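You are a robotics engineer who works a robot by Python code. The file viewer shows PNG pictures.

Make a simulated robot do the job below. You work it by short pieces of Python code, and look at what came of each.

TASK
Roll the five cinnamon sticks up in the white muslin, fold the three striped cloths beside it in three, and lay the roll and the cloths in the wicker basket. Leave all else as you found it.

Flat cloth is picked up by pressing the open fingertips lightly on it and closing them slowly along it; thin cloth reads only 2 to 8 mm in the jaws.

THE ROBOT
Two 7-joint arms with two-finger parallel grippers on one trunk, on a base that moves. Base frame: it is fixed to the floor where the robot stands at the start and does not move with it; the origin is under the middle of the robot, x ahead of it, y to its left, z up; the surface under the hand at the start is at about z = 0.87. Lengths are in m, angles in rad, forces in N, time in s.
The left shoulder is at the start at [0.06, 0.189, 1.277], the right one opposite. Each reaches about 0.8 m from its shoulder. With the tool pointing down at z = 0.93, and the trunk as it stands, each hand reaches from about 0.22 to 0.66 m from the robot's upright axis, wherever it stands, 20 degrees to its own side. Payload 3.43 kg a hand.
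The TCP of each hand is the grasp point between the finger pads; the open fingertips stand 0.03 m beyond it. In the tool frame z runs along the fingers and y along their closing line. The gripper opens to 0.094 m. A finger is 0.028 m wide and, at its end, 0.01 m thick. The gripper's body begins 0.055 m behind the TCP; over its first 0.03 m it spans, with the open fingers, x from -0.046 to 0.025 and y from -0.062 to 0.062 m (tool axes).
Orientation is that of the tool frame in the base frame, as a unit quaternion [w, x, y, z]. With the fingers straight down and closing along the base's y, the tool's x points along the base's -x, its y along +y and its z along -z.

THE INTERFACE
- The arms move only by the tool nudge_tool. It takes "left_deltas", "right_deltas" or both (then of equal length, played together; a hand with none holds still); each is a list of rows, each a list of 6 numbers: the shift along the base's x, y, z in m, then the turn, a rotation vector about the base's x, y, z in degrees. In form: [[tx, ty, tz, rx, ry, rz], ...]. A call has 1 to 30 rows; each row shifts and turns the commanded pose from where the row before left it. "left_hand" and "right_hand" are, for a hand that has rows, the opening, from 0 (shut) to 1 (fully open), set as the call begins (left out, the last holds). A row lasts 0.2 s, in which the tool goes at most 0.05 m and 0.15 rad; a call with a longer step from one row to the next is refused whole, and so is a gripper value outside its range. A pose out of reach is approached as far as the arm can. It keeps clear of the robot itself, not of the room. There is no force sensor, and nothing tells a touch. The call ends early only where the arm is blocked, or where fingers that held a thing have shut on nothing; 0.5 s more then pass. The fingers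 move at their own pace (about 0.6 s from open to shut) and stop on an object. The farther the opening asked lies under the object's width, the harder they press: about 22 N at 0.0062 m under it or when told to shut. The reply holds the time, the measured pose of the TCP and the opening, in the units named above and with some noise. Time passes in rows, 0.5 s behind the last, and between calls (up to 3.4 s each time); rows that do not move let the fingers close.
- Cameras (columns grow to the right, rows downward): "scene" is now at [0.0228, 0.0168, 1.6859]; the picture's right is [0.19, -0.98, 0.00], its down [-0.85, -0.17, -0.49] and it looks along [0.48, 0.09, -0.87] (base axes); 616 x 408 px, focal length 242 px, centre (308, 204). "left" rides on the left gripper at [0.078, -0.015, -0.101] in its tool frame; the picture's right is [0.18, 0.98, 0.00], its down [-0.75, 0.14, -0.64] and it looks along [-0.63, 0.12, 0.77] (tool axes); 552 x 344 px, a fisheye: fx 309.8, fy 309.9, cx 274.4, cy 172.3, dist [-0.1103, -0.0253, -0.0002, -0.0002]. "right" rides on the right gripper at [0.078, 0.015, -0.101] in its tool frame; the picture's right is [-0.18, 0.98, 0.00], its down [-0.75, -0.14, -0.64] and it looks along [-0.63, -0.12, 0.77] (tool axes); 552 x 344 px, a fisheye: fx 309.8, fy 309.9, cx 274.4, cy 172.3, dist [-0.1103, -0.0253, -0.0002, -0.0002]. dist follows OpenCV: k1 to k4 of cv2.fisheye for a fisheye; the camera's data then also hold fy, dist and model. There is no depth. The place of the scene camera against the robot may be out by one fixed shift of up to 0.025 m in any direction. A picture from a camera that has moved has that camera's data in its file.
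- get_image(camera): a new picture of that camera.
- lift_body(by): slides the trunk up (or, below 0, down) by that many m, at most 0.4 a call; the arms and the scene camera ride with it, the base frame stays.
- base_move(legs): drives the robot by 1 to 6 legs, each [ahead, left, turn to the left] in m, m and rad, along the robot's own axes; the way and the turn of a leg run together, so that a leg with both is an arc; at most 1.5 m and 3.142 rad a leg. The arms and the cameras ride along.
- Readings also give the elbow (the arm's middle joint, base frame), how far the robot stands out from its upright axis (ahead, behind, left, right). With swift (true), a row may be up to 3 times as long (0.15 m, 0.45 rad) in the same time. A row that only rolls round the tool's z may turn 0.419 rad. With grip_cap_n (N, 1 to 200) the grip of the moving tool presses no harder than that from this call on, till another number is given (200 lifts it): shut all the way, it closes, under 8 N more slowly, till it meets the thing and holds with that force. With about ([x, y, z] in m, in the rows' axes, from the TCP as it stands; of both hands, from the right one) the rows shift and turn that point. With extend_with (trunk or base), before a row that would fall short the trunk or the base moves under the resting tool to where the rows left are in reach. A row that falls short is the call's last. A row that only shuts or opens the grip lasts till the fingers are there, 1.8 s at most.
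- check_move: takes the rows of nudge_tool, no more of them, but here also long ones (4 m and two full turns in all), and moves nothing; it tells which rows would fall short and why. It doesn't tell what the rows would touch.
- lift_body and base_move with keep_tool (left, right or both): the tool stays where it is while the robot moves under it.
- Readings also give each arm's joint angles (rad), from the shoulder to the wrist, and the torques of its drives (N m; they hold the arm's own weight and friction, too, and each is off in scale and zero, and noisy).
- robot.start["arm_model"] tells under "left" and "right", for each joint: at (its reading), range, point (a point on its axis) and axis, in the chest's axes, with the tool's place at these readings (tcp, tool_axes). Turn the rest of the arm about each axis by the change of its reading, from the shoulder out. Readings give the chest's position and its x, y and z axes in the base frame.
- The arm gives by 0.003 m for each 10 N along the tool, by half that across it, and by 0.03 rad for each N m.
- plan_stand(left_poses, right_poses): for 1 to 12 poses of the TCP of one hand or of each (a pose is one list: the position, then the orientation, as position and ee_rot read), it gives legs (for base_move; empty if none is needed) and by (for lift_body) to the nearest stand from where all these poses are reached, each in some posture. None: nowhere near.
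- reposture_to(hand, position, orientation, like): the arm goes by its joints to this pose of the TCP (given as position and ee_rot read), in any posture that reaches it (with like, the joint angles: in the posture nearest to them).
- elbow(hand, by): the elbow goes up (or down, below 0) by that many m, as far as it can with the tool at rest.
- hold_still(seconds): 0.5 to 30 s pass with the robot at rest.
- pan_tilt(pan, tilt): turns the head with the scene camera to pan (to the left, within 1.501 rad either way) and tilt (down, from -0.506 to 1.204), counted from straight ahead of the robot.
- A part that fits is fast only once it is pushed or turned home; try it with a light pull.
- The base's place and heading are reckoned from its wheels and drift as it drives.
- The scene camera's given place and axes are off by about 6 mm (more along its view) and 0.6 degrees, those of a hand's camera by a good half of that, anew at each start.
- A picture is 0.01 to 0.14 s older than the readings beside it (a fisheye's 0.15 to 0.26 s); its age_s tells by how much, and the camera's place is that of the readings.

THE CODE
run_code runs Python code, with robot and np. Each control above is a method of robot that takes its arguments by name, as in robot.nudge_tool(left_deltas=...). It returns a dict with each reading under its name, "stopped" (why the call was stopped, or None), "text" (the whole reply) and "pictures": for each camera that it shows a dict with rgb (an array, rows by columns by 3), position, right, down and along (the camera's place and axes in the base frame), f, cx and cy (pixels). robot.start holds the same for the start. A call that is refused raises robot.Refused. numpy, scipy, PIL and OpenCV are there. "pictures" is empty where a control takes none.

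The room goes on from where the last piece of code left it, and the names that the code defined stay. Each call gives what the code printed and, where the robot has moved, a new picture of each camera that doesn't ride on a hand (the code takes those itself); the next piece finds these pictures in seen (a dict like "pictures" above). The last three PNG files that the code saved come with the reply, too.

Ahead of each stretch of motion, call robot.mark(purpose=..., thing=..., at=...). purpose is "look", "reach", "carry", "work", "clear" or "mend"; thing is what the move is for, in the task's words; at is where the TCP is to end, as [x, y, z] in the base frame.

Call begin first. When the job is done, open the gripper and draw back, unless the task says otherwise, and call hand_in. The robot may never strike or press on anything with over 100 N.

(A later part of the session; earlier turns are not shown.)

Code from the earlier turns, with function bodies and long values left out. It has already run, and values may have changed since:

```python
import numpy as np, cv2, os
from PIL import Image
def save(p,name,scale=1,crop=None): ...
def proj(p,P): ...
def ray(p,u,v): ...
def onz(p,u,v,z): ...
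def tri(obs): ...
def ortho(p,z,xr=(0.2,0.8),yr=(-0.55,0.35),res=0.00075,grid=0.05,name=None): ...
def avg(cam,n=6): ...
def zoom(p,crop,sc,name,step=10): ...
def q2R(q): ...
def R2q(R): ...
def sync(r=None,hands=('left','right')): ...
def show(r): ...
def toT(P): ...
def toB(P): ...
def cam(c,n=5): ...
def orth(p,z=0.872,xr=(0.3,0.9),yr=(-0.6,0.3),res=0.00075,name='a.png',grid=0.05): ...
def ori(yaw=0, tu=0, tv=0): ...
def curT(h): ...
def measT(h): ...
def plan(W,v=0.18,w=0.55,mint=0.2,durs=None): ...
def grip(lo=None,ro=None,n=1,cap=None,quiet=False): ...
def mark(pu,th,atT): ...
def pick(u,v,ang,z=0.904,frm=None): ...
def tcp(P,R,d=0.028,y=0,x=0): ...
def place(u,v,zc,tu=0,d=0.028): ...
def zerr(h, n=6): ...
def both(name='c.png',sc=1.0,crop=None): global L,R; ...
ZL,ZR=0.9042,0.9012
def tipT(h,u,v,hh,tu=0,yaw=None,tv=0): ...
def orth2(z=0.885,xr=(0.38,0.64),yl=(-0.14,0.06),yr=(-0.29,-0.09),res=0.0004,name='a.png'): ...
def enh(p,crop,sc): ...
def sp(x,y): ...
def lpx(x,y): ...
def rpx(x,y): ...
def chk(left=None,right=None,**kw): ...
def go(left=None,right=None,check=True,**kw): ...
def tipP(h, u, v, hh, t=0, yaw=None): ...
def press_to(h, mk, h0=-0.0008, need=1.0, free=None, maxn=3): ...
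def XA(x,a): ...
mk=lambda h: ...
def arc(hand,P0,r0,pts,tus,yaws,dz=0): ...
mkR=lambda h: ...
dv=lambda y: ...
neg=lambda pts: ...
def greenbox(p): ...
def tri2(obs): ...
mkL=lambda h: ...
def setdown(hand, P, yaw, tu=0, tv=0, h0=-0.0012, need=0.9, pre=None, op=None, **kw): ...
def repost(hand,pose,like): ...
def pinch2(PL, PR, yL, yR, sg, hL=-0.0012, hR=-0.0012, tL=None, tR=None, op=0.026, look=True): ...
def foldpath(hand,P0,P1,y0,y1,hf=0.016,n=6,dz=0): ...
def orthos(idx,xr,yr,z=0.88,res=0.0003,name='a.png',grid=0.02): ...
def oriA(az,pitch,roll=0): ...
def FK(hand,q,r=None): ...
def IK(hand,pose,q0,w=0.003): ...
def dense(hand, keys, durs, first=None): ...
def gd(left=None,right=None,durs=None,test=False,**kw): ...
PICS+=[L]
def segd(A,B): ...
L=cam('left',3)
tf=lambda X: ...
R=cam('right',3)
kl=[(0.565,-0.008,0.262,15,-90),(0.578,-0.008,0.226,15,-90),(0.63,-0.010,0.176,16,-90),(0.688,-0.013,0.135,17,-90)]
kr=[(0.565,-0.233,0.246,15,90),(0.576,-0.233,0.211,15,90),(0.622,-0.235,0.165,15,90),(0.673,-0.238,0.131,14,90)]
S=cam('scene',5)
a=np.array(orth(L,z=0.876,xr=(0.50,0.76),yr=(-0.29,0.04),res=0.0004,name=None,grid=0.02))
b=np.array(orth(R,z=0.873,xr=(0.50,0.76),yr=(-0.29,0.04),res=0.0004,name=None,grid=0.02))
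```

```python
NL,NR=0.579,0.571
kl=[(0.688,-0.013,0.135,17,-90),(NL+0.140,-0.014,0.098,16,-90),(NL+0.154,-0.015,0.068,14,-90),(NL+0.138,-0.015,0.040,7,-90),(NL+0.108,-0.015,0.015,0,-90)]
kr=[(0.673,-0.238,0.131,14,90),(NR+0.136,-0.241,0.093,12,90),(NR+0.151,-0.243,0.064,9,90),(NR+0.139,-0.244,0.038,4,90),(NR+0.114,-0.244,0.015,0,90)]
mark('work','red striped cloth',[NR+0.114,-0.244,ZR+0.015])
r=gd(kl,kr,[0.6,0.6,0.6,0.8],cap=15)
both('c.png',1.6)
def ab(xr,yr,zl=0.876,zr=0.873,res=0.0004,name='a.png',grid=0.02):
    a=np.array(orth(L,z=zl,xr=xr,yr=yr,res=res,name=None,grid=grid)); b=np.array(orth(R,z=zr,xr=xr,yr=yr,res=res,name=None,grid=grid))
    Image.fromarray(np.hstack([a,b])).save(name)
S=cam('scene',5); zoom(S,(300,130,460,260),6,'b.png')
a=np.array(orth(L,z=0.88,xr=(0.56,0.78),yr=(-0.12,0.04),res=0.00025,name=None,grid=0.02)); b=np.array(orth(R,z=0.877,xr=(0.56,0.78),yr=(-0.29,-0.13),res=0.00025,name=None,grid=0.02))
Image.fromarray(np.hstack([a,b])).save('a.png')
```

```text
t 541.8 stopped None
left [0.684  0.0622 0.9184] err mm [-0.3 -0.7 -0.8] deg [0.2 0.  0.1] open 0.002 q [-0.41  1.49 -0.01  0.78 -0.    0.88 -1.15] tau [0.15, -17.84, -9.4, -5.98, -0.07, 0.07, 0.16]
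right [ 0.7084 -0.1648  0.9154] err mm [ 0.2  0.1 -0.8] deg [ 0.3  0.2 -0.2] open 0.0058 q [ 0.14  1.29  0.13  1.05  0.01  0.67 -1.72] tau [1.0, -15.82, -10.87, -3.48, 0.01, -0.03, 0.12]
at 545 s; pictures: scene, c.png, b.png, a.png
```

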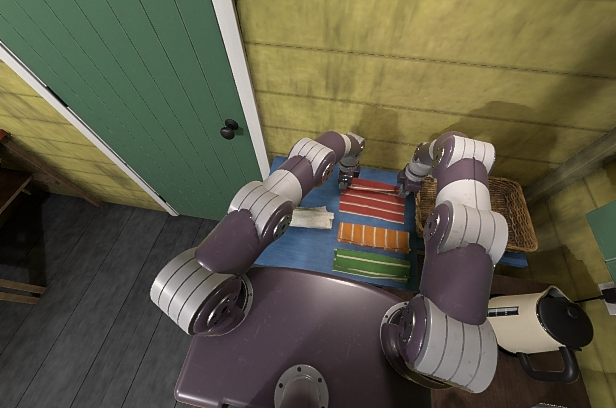

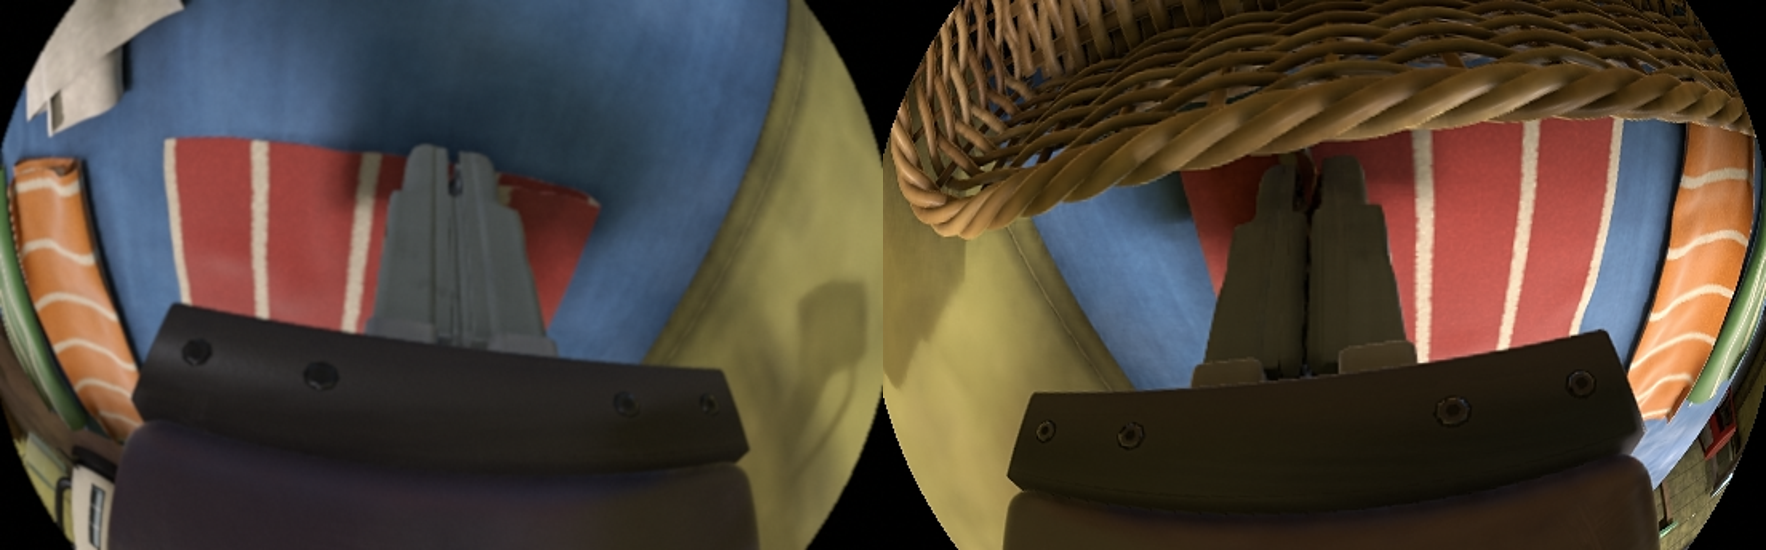

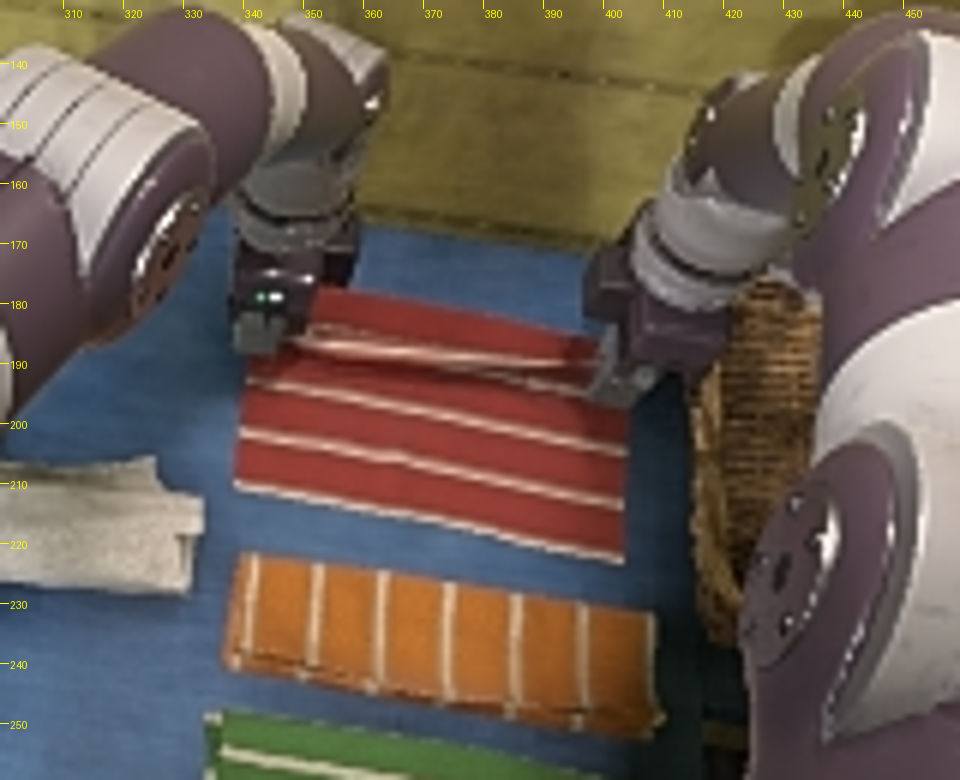

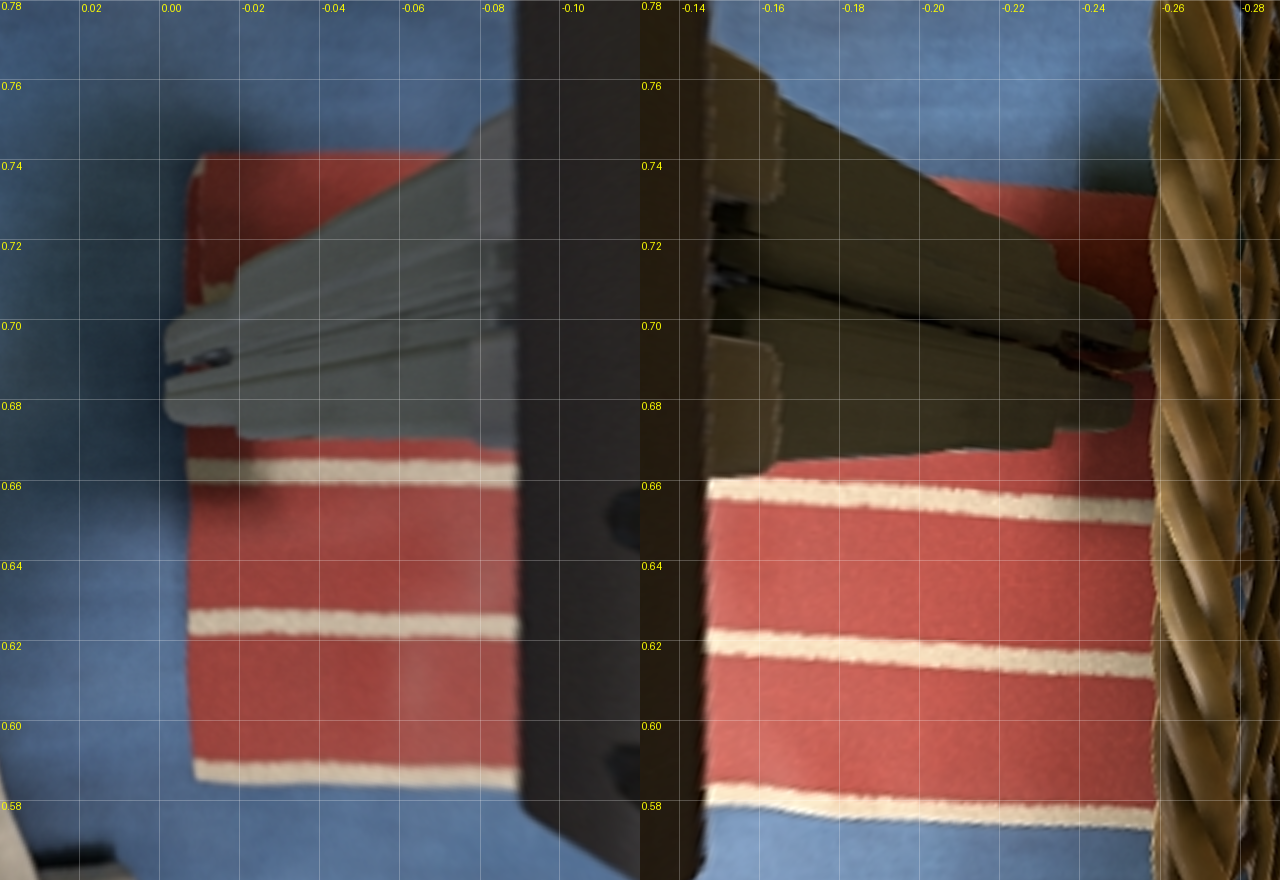

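```python
mark('clear','red striped cloth',[NR+0.07,-0.244,ZR+0.008])
r=go(left=[tipT('left',NL+0.107,-0.015,0.013),tipT('left',NL+0.092,-0.015,0.009),tipT('left',NL+0.066,-0.016,0.008)],
     right=[tipT('right',NR+0.113,-0.244,0.013),tipT('right',NR+0.096,-0.244,0.009),tipT('right',NR+0.068,-0.243,0.008)],lo=0.018,ro=0.02,cap=20,durs=[0.6,0.4,0.5],quiet=True)
mark('reach','red striped cloth',[NR+0.011,-0.240,ZR])
r=go(left=[tipT('left',NL+0.040,-0.021,0.024),tipT('left',NL+0.014,-0.028,0.032,tu=0.8)],
     right=[tipT('right',NR+0.040,-0.241,0.024),tipT('right',NR+0.013,-0.238,0.032,tu=0.8)],lo=0.026,ro=0.026,durs=[0.4,0.5],quiet=True)
both('c.png',1.6)
S=cam('scene',5); zoom(S,(300,130,460,260),6,'b.png')
a=np.array(orth(L,z=0.876,xr=(0.54,0.76),yr=(-0.12,0.04),res=0.00025,name=None,grid=0.02)); b=np.array(orth(R,z=0.873,xr=(0.54,0.76),yr=(-0.29,-0.13),res=0.00025,name=None,grid=0.02))
Image.fromarray(np.hstack([a,b])).save('a.png')
```

```text
at 550 s; pictures: scene, c.png, b.png, a.png
```

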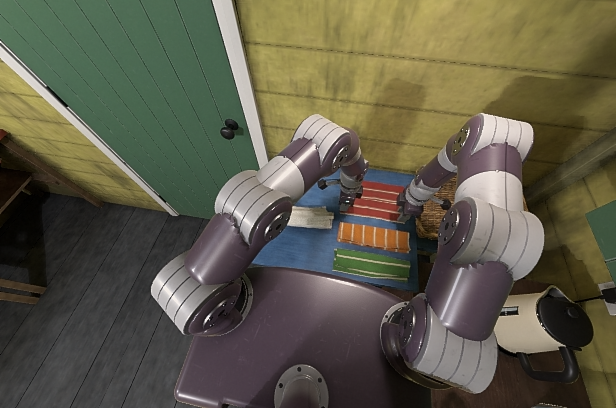

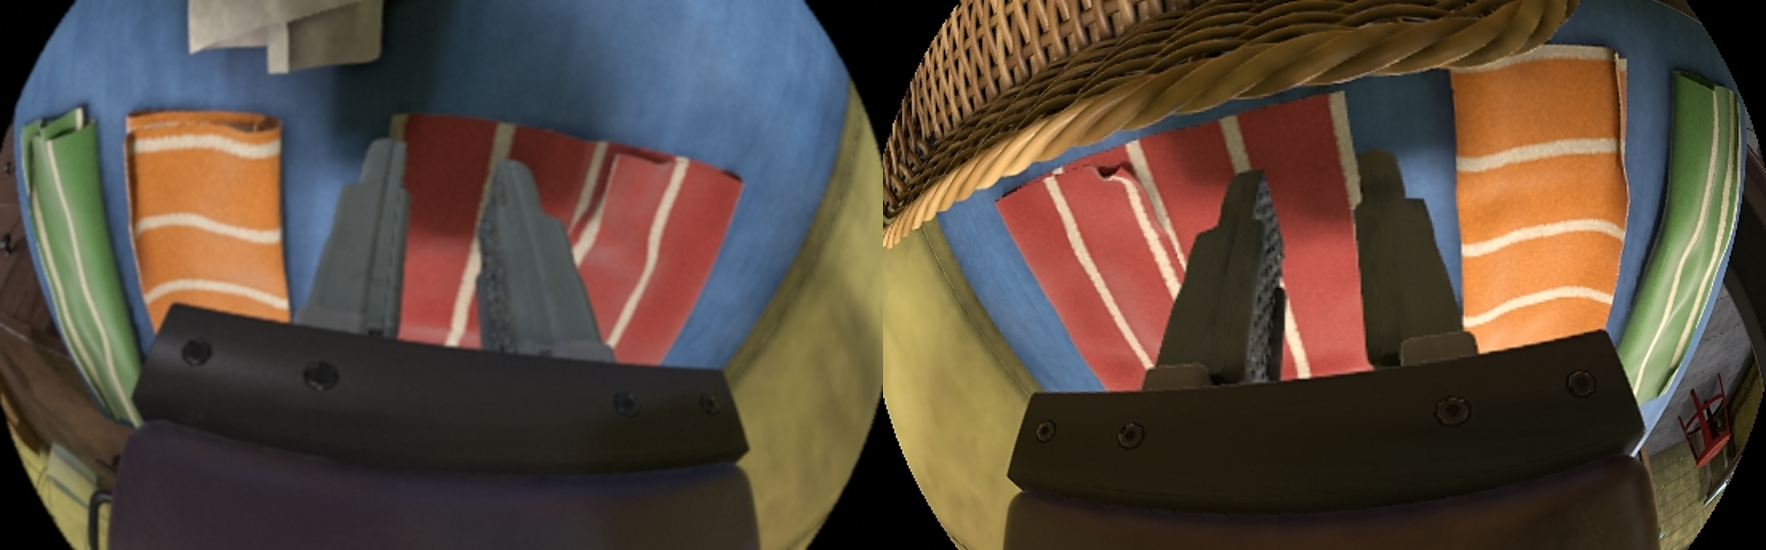

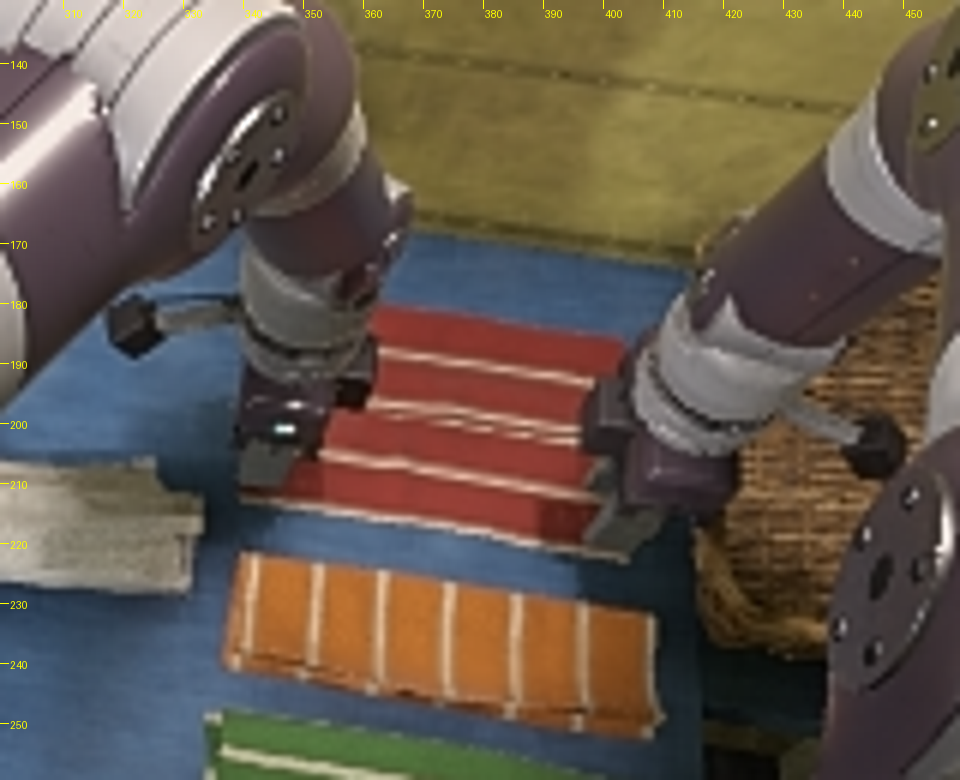

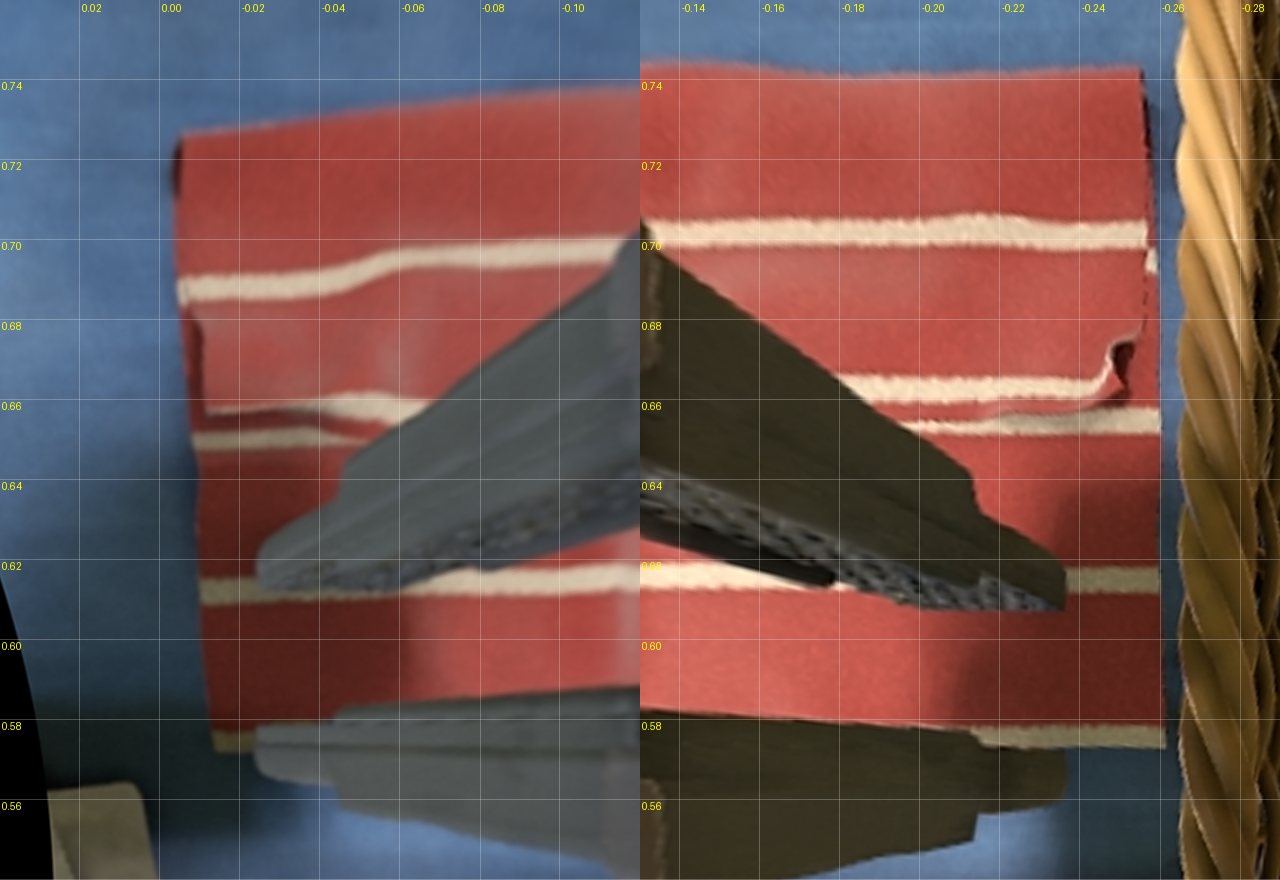

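```python
PL2,PR2=pinch2(np.array([0.584,-0.031]),np.array([0.579,-0.239]),-88,90,+1,hL=-0.0005,hR=-0.0012)
print(PL2,PR2)
```

```text
h -0.0005 -0.0012 excess 1.7 0.6
openings 0.0022 0.0016
[ 0.59599269 -0.03058121] [ 0.591 -0.239]
at 553 s; pictures: scene, a.png, c.png
```

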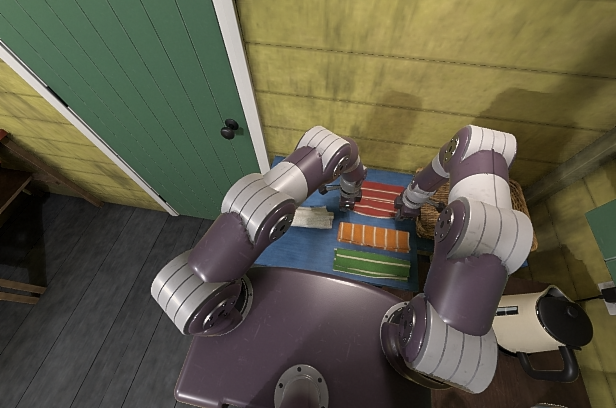

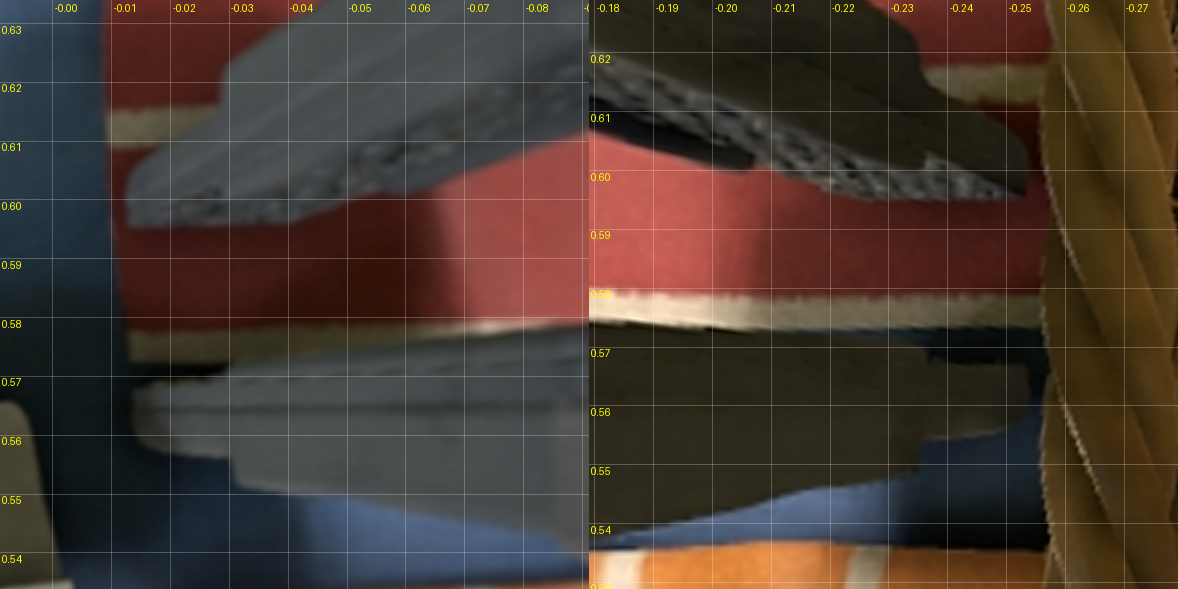

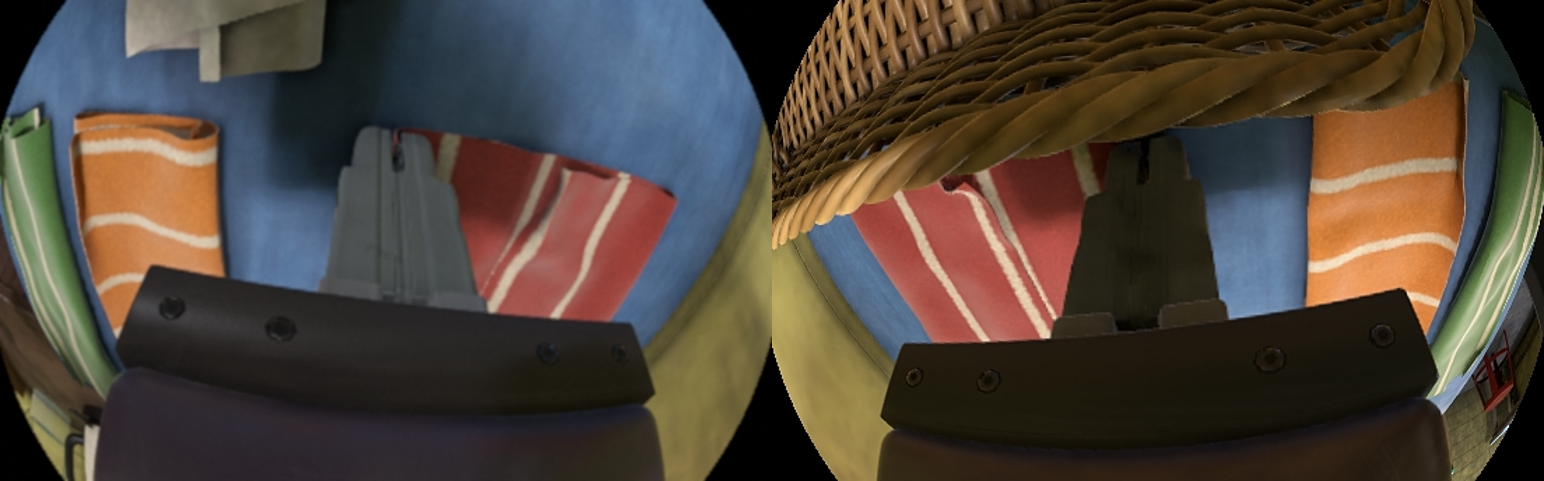

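```python
def foldkeys(P0,P1,y0,y1,t1,h0,hf=0.017,n=6):
    P0=np.array(P0);P1=np.array(P1); r=np.linalg.norm(P1-P0)/2; out=[(P0[0],P0[1],h0,0,y0)]
    for k in range(1,n+1):
        a=np.pi*k/n; f=(1-np.cos(a))/2; f=0.7*f+0.3*k/n; q=P0+(P1-P0)*f
        out.append((q[0],q[1],0.78*r*np.sin(a)+hf*k/n,t1*k/n,y0+(y1-y0)*k/n))
    return out
kl=foldkeys(PL2,[0.702,-0.026],-88,-88,8,-0.0005); kr=foldkeys(PR2,[0.705,-0.238],90,90,6,-0.0012)
mark('work','red striped cloth',[0.705,-0.238,ZR+0.017])
r=gd(kl,kr,[0.4]*6,lo=0,ro=0,cap=15)
both('c.png',1.6)
S=cam('scene',5); zoom(S,(300,130,460,260),6,'b.png')
a=np.array(orth(L,z=0.882,xr=(0.60,0.78),yr=(-0.12,0.04),res=0.00025,name=None,grid=0.02)); b=np.array(orth(R,z=0.879,xr=(0.60,0.78),yr=(-0.29,-0.13),res=0.00025,name=None,grid=0.02))
Image.fromarray(np.hstack([a,b])).save('a.png')
```

```text
t 555.9 stopped None
left [0.6964 0.0542 0.9207] err mm [-0.1 -0.7 -0.2] deg [ 0.3  0.1 -0.1] open 0.0022 q [-0.42  1.39  0.08  0.87 -0.01  0.66 -1.11] tau [-0.03, -17.34, -9.32, -5.65, -0.16, -0.11, 0.22]
right [ 0.7243 -0.1568  0.918 ] err mm [ 0.  -0.2 -0. ] deg [ 0.1 -0.2  0. ] open 0.0018 q [ 0.12  1.25  0.18  1.07  0.    0.54 -1.7 ] tau [0.09, -15.14, -10.77, -3.99, 0.0, -0.19, 0.19]
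at 556 s; pictures: scene, c.png, b.png, a.png
```

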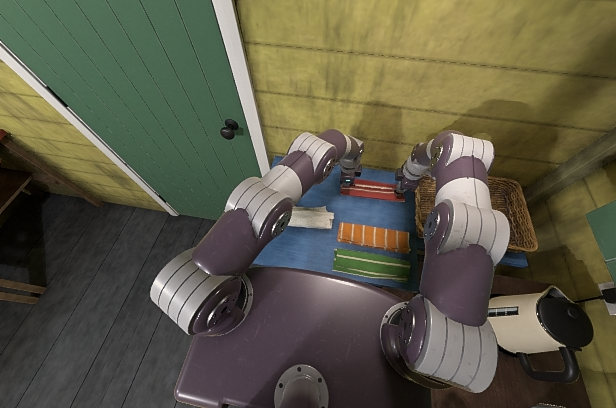

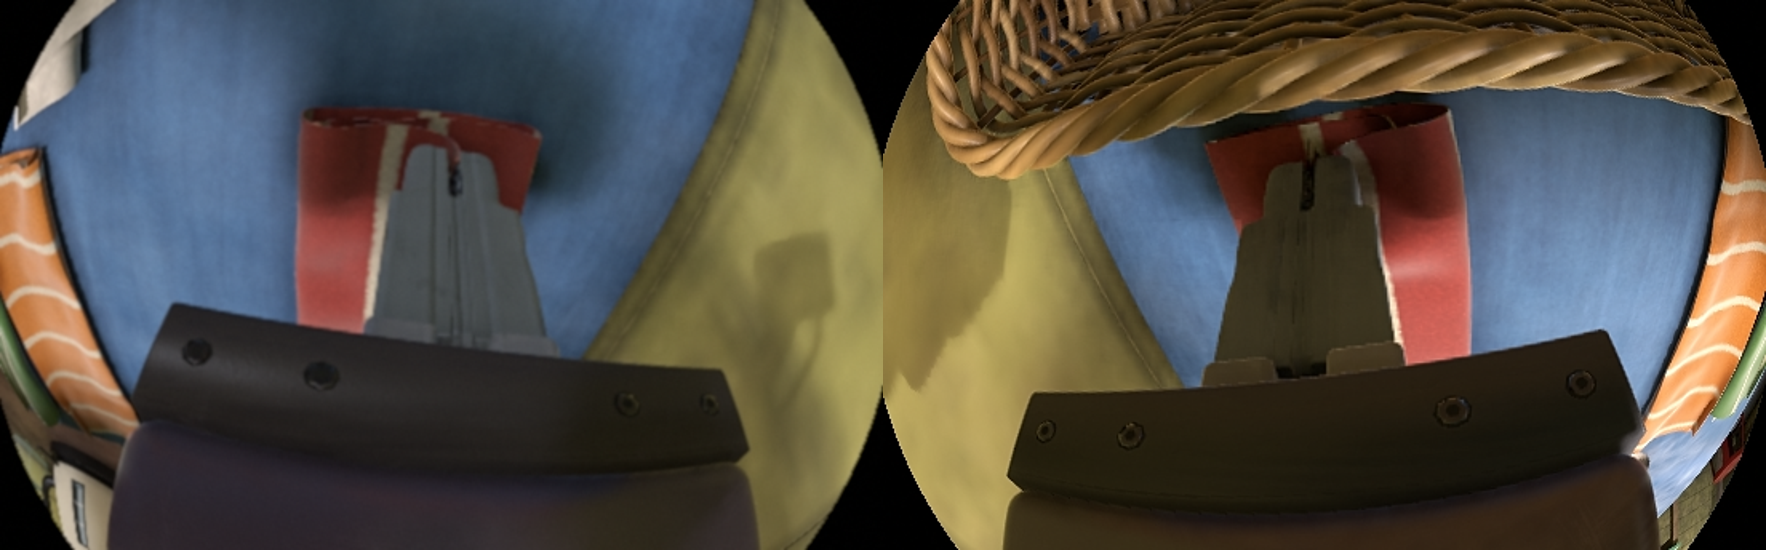

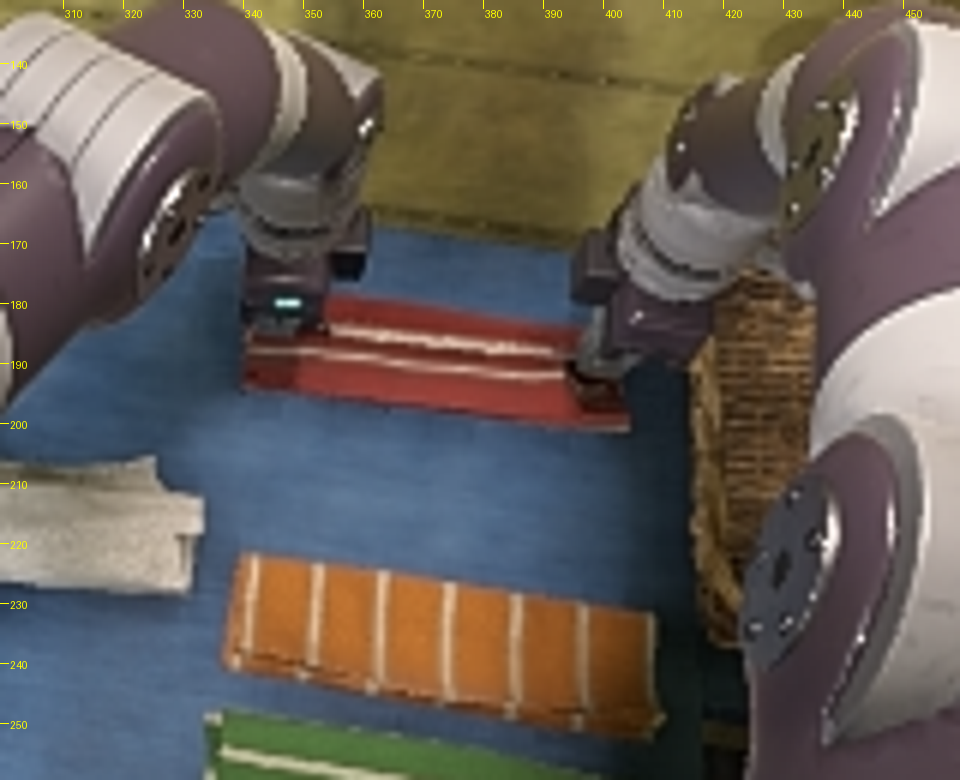

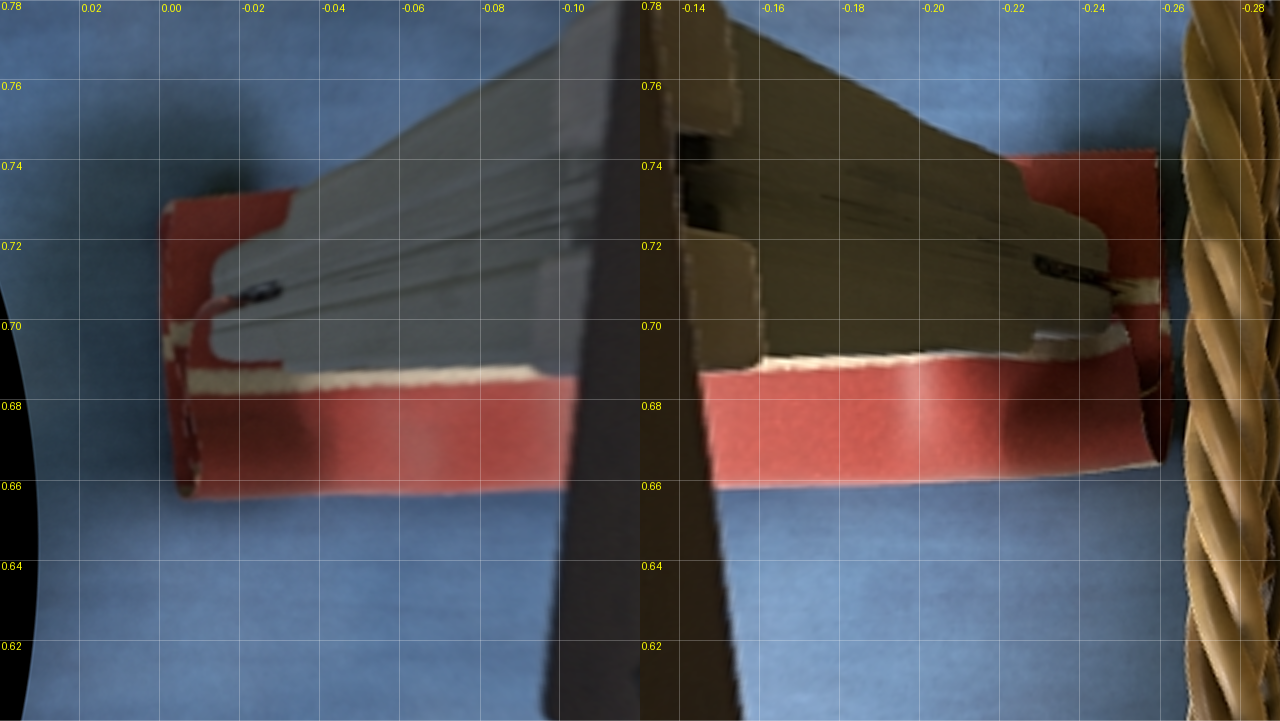

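```python
d=ray(S,229,130); print('knob ray',[(S['position']+d*(uu-S['position'][0])/d[0]).round(2) for uu in (0.72,0.76,0.8)])
mark('clear','red striped cloth',[0.737,-0.238,ZR+0.016])
kl=[(0.702,-0.026,0.017,8,-88),(0.703,-0.026,0.016,8.5,-88),(0.718,-0.026,0.0145,12,-88),(0.734,-0.026,0.016,16,-88)]
kr=[(0.705,-0.238,0.017,6,90),(0.706,-0.238,0.016,6.5,90),(0.722,-0.238,0.0145,10,90),(0.739,-0.238,0.016,14,90)]
r=gd(kl,kr,[0.6,0.4,0.4],lo=0.016,ro=0.016,cap=20,quiet=True)
kl=[kl[-1],(0.734,-0.01,0.06,17,-88),(0.70,0.14,0.11,10,-90),(0.665,0.25,0.10,4,-90)]
kr=[kr[-1],(0.735,-0.228,0.06,14,90),(0.64,-0.07,0.10,7,91),(0.527,0.108,0.075,0,94)]
mark('reach','roll',[0.527,0.108,ZR+0.026])
r=gd(kl,kr,[0.6,1.2,1.4],ro=0.028)
both('c.png',1.6)
S=cam('scene',5); zoom(S,(250,130,460,290),5,'b.png')
```

```text
knob ray [array([0.72, 0.41, 1.07]), array([0.76, 0.44, 1.03]), array([0.8 , 0.46, 0.99])]
t 562.2 stopped None
left [0.6293 0.3227 1.0033] err mm [-1.1 -0.6 -0.8] deg [ 0.1  0.2 -0.1] open 0.0162 q [ 0.09  0.89  0.27  1.37 -0.    0.54 -1.65] tau [0.17, -14.73, -8.55, -5.3, -0.01, 0.01, 0.14]
right [0.5115 0.167  0.9759] err mm [ 0.1  0.  -0.3] deg [ 0.  -0.2 -0.1] open 0.0277 q [-0.68  0.88  0.33  1.43 -0.    0.5  -0.96] tau [0.39, -13.31, -10.32, -3.16, 0.02, 0.0, 0.08]
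at 562 s; pictures: scene, c.png, b.png
```

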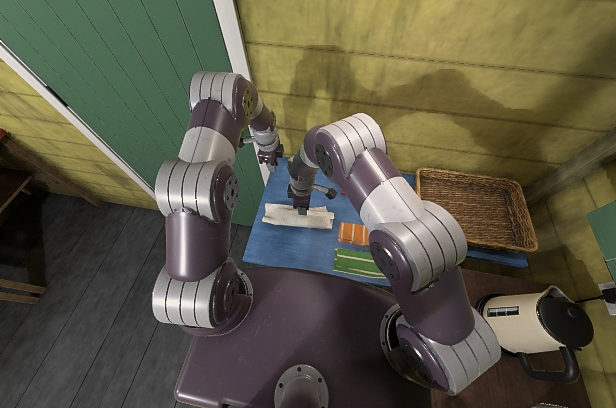

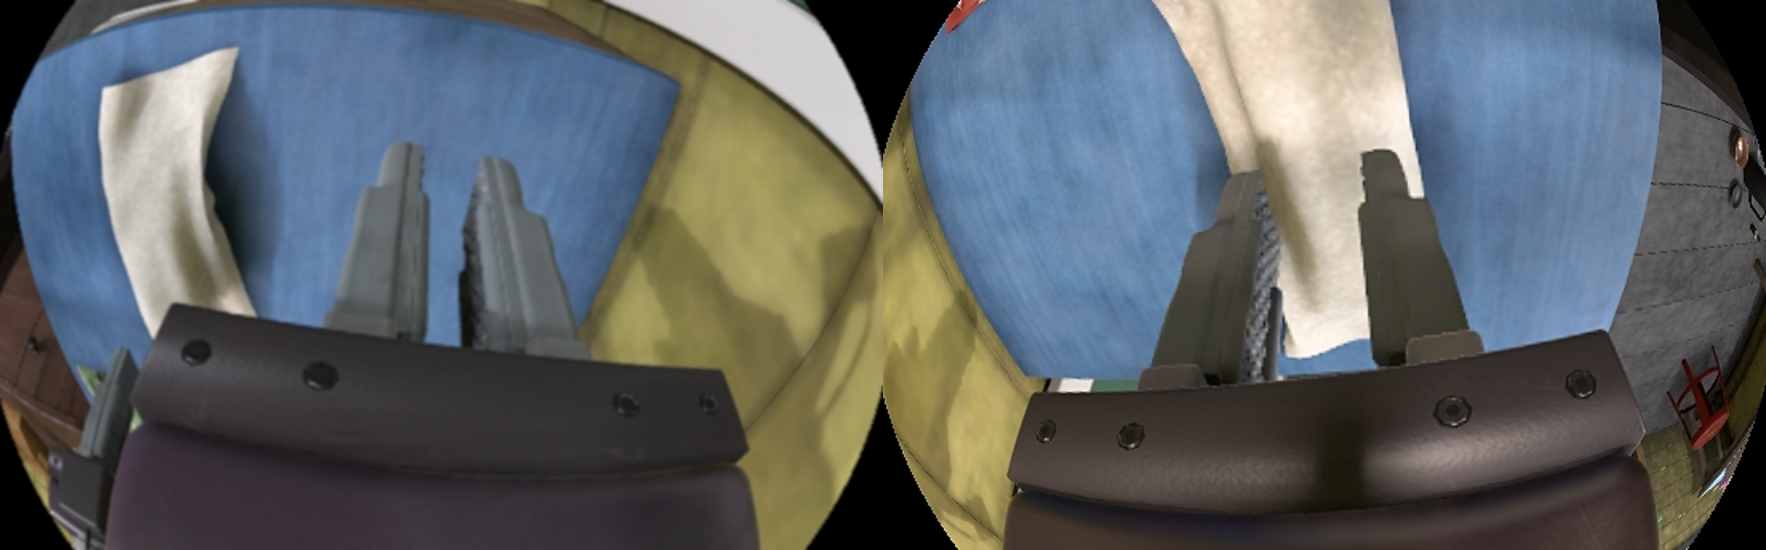

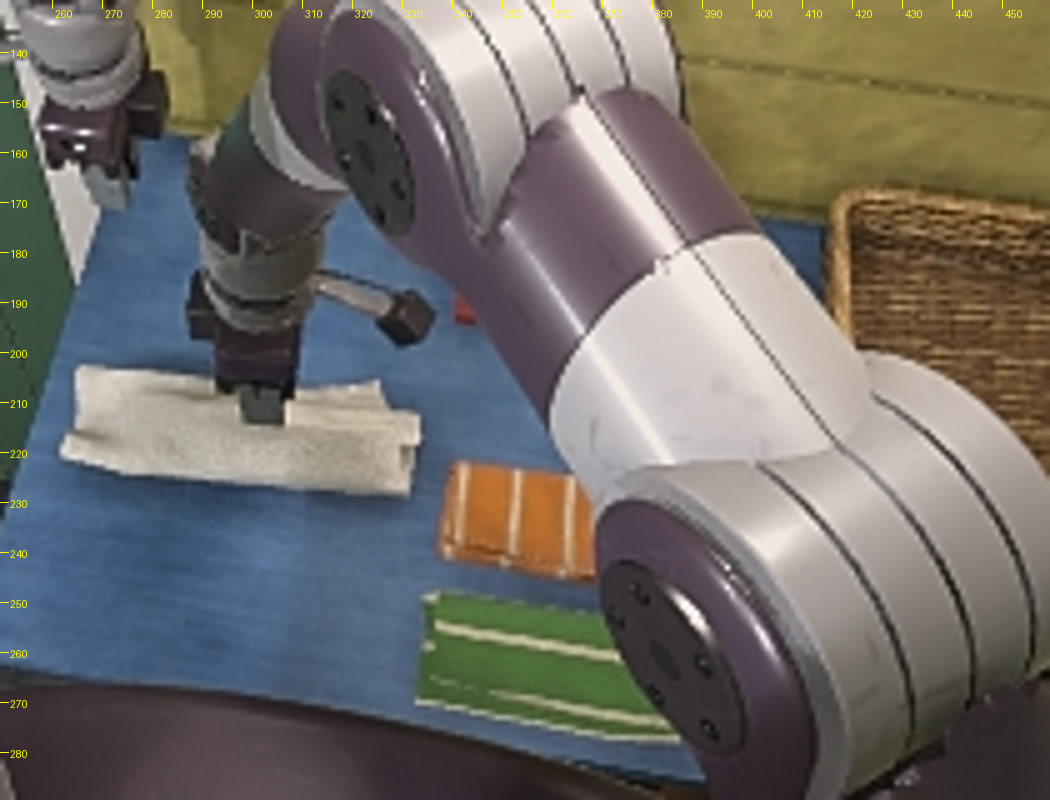

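```python
L=cam('left',8);R=cam('right',8)
def enh(p,lo=90,hi=250):
    q=dict(p); q['rgb']=np.clip((p['rgb'].astype(float)-lo)*255/(hi-lo),0,255).astype(np.uint8); return q
a=np.array(orth(enh(L),z=0.901,xr=(0.45,0.61),yr=(-0.02,0.29),res=0.00022,name=None,grid=0.02)); b=np.array(orth(enh(R),z=0.898,xr=(0.45,0.61),yr=(-0.02,0.29),res=0.00022,name=None,grid=0.02))
Image.fromarray(np.vstack([a,b])).save('a.png')
print(len(PICS))
for i in range(max(0,len(PICS)-90),len(PICS)):
    p=PICS[i]
    if isinstance(p,dict): print(i,np.round(p['position'],3),p['rgb'].shape[1],end=' | ')
```

```text
22
0 [0.605 0.218 1.006] 552 | 1 [ 0.471 -0.038  1.009] 552 | 2 [ 0.444 -0.359  1.133] 552 | 3 [0.557 0.205 1.005] 552 | 4 [ 0.444 -0.358  1.133] 552 | 5 [0.495 0.227 1.005] 552 | 6 [0.564 0.109 1.075] 552 | 7 [ 0.547 -0.277  1.073] 552 | 8 [0.644 0.219 1.116] 552 | 9 [0.538 0.328 1.021] 552 | 10 [ 0.621 -0.026  1.011] 552 | 11 [0.583 0.249 1.117] 552 | 12 [ 0.597 -0.128  1.113] 552 | 13 [ 0.638 -0.016  1.036] 552 | 14 [ 0.452 -0.217  1.073] 552 | 15 [0.588 0.065 1.061] 552 | 16 [ 0.523 -0.206  1.058] 552 | 17 [0.653 0.147 1.04 ] 552 | 18 [ 0.507 -0.323  1.122] 552 | 19 [0.474 0.118 1.105] 552 | 20 [ 0.467 -0.312  1.114] 552 | 21 [0.575 0.133 1.041] 552 |
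at 562 s; pictures: a.png
```

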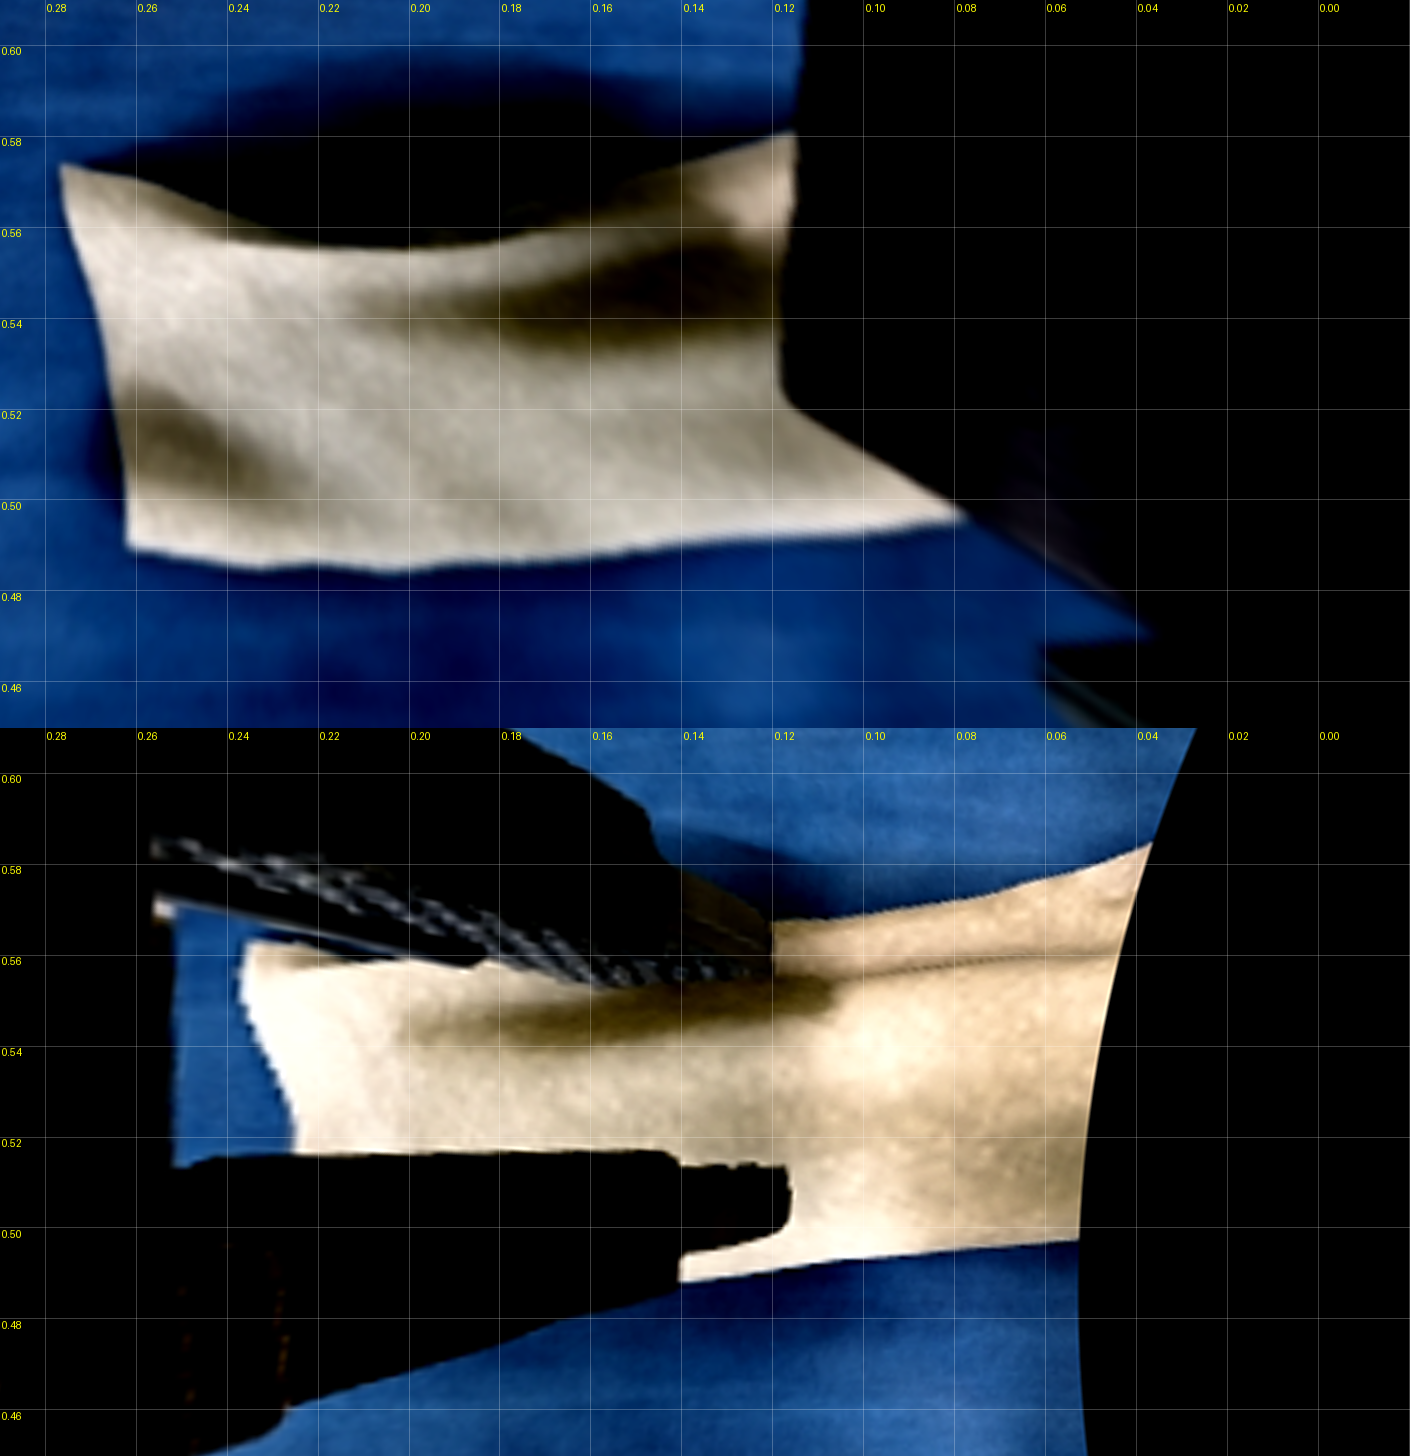

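```python
ims=[np.array(Image.fromarray(PICS[i]['rgb']).resize((736,459),Image.BICUBIC)) for i in (11,12,13,15,16,17)]
Image.fromarray(np.vstack([np.hstack(ims[:2]),np.hstack(ims[2:4]),np.hstack(ims[4:])])).save('b.png')
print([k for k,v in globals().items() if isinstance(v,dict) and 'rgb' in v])
```

```text
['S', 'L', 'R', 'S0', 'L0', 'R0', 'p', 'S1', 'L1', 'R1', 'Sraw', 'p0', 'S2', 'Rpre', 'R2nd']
at 562 s; pictures: b.png
```

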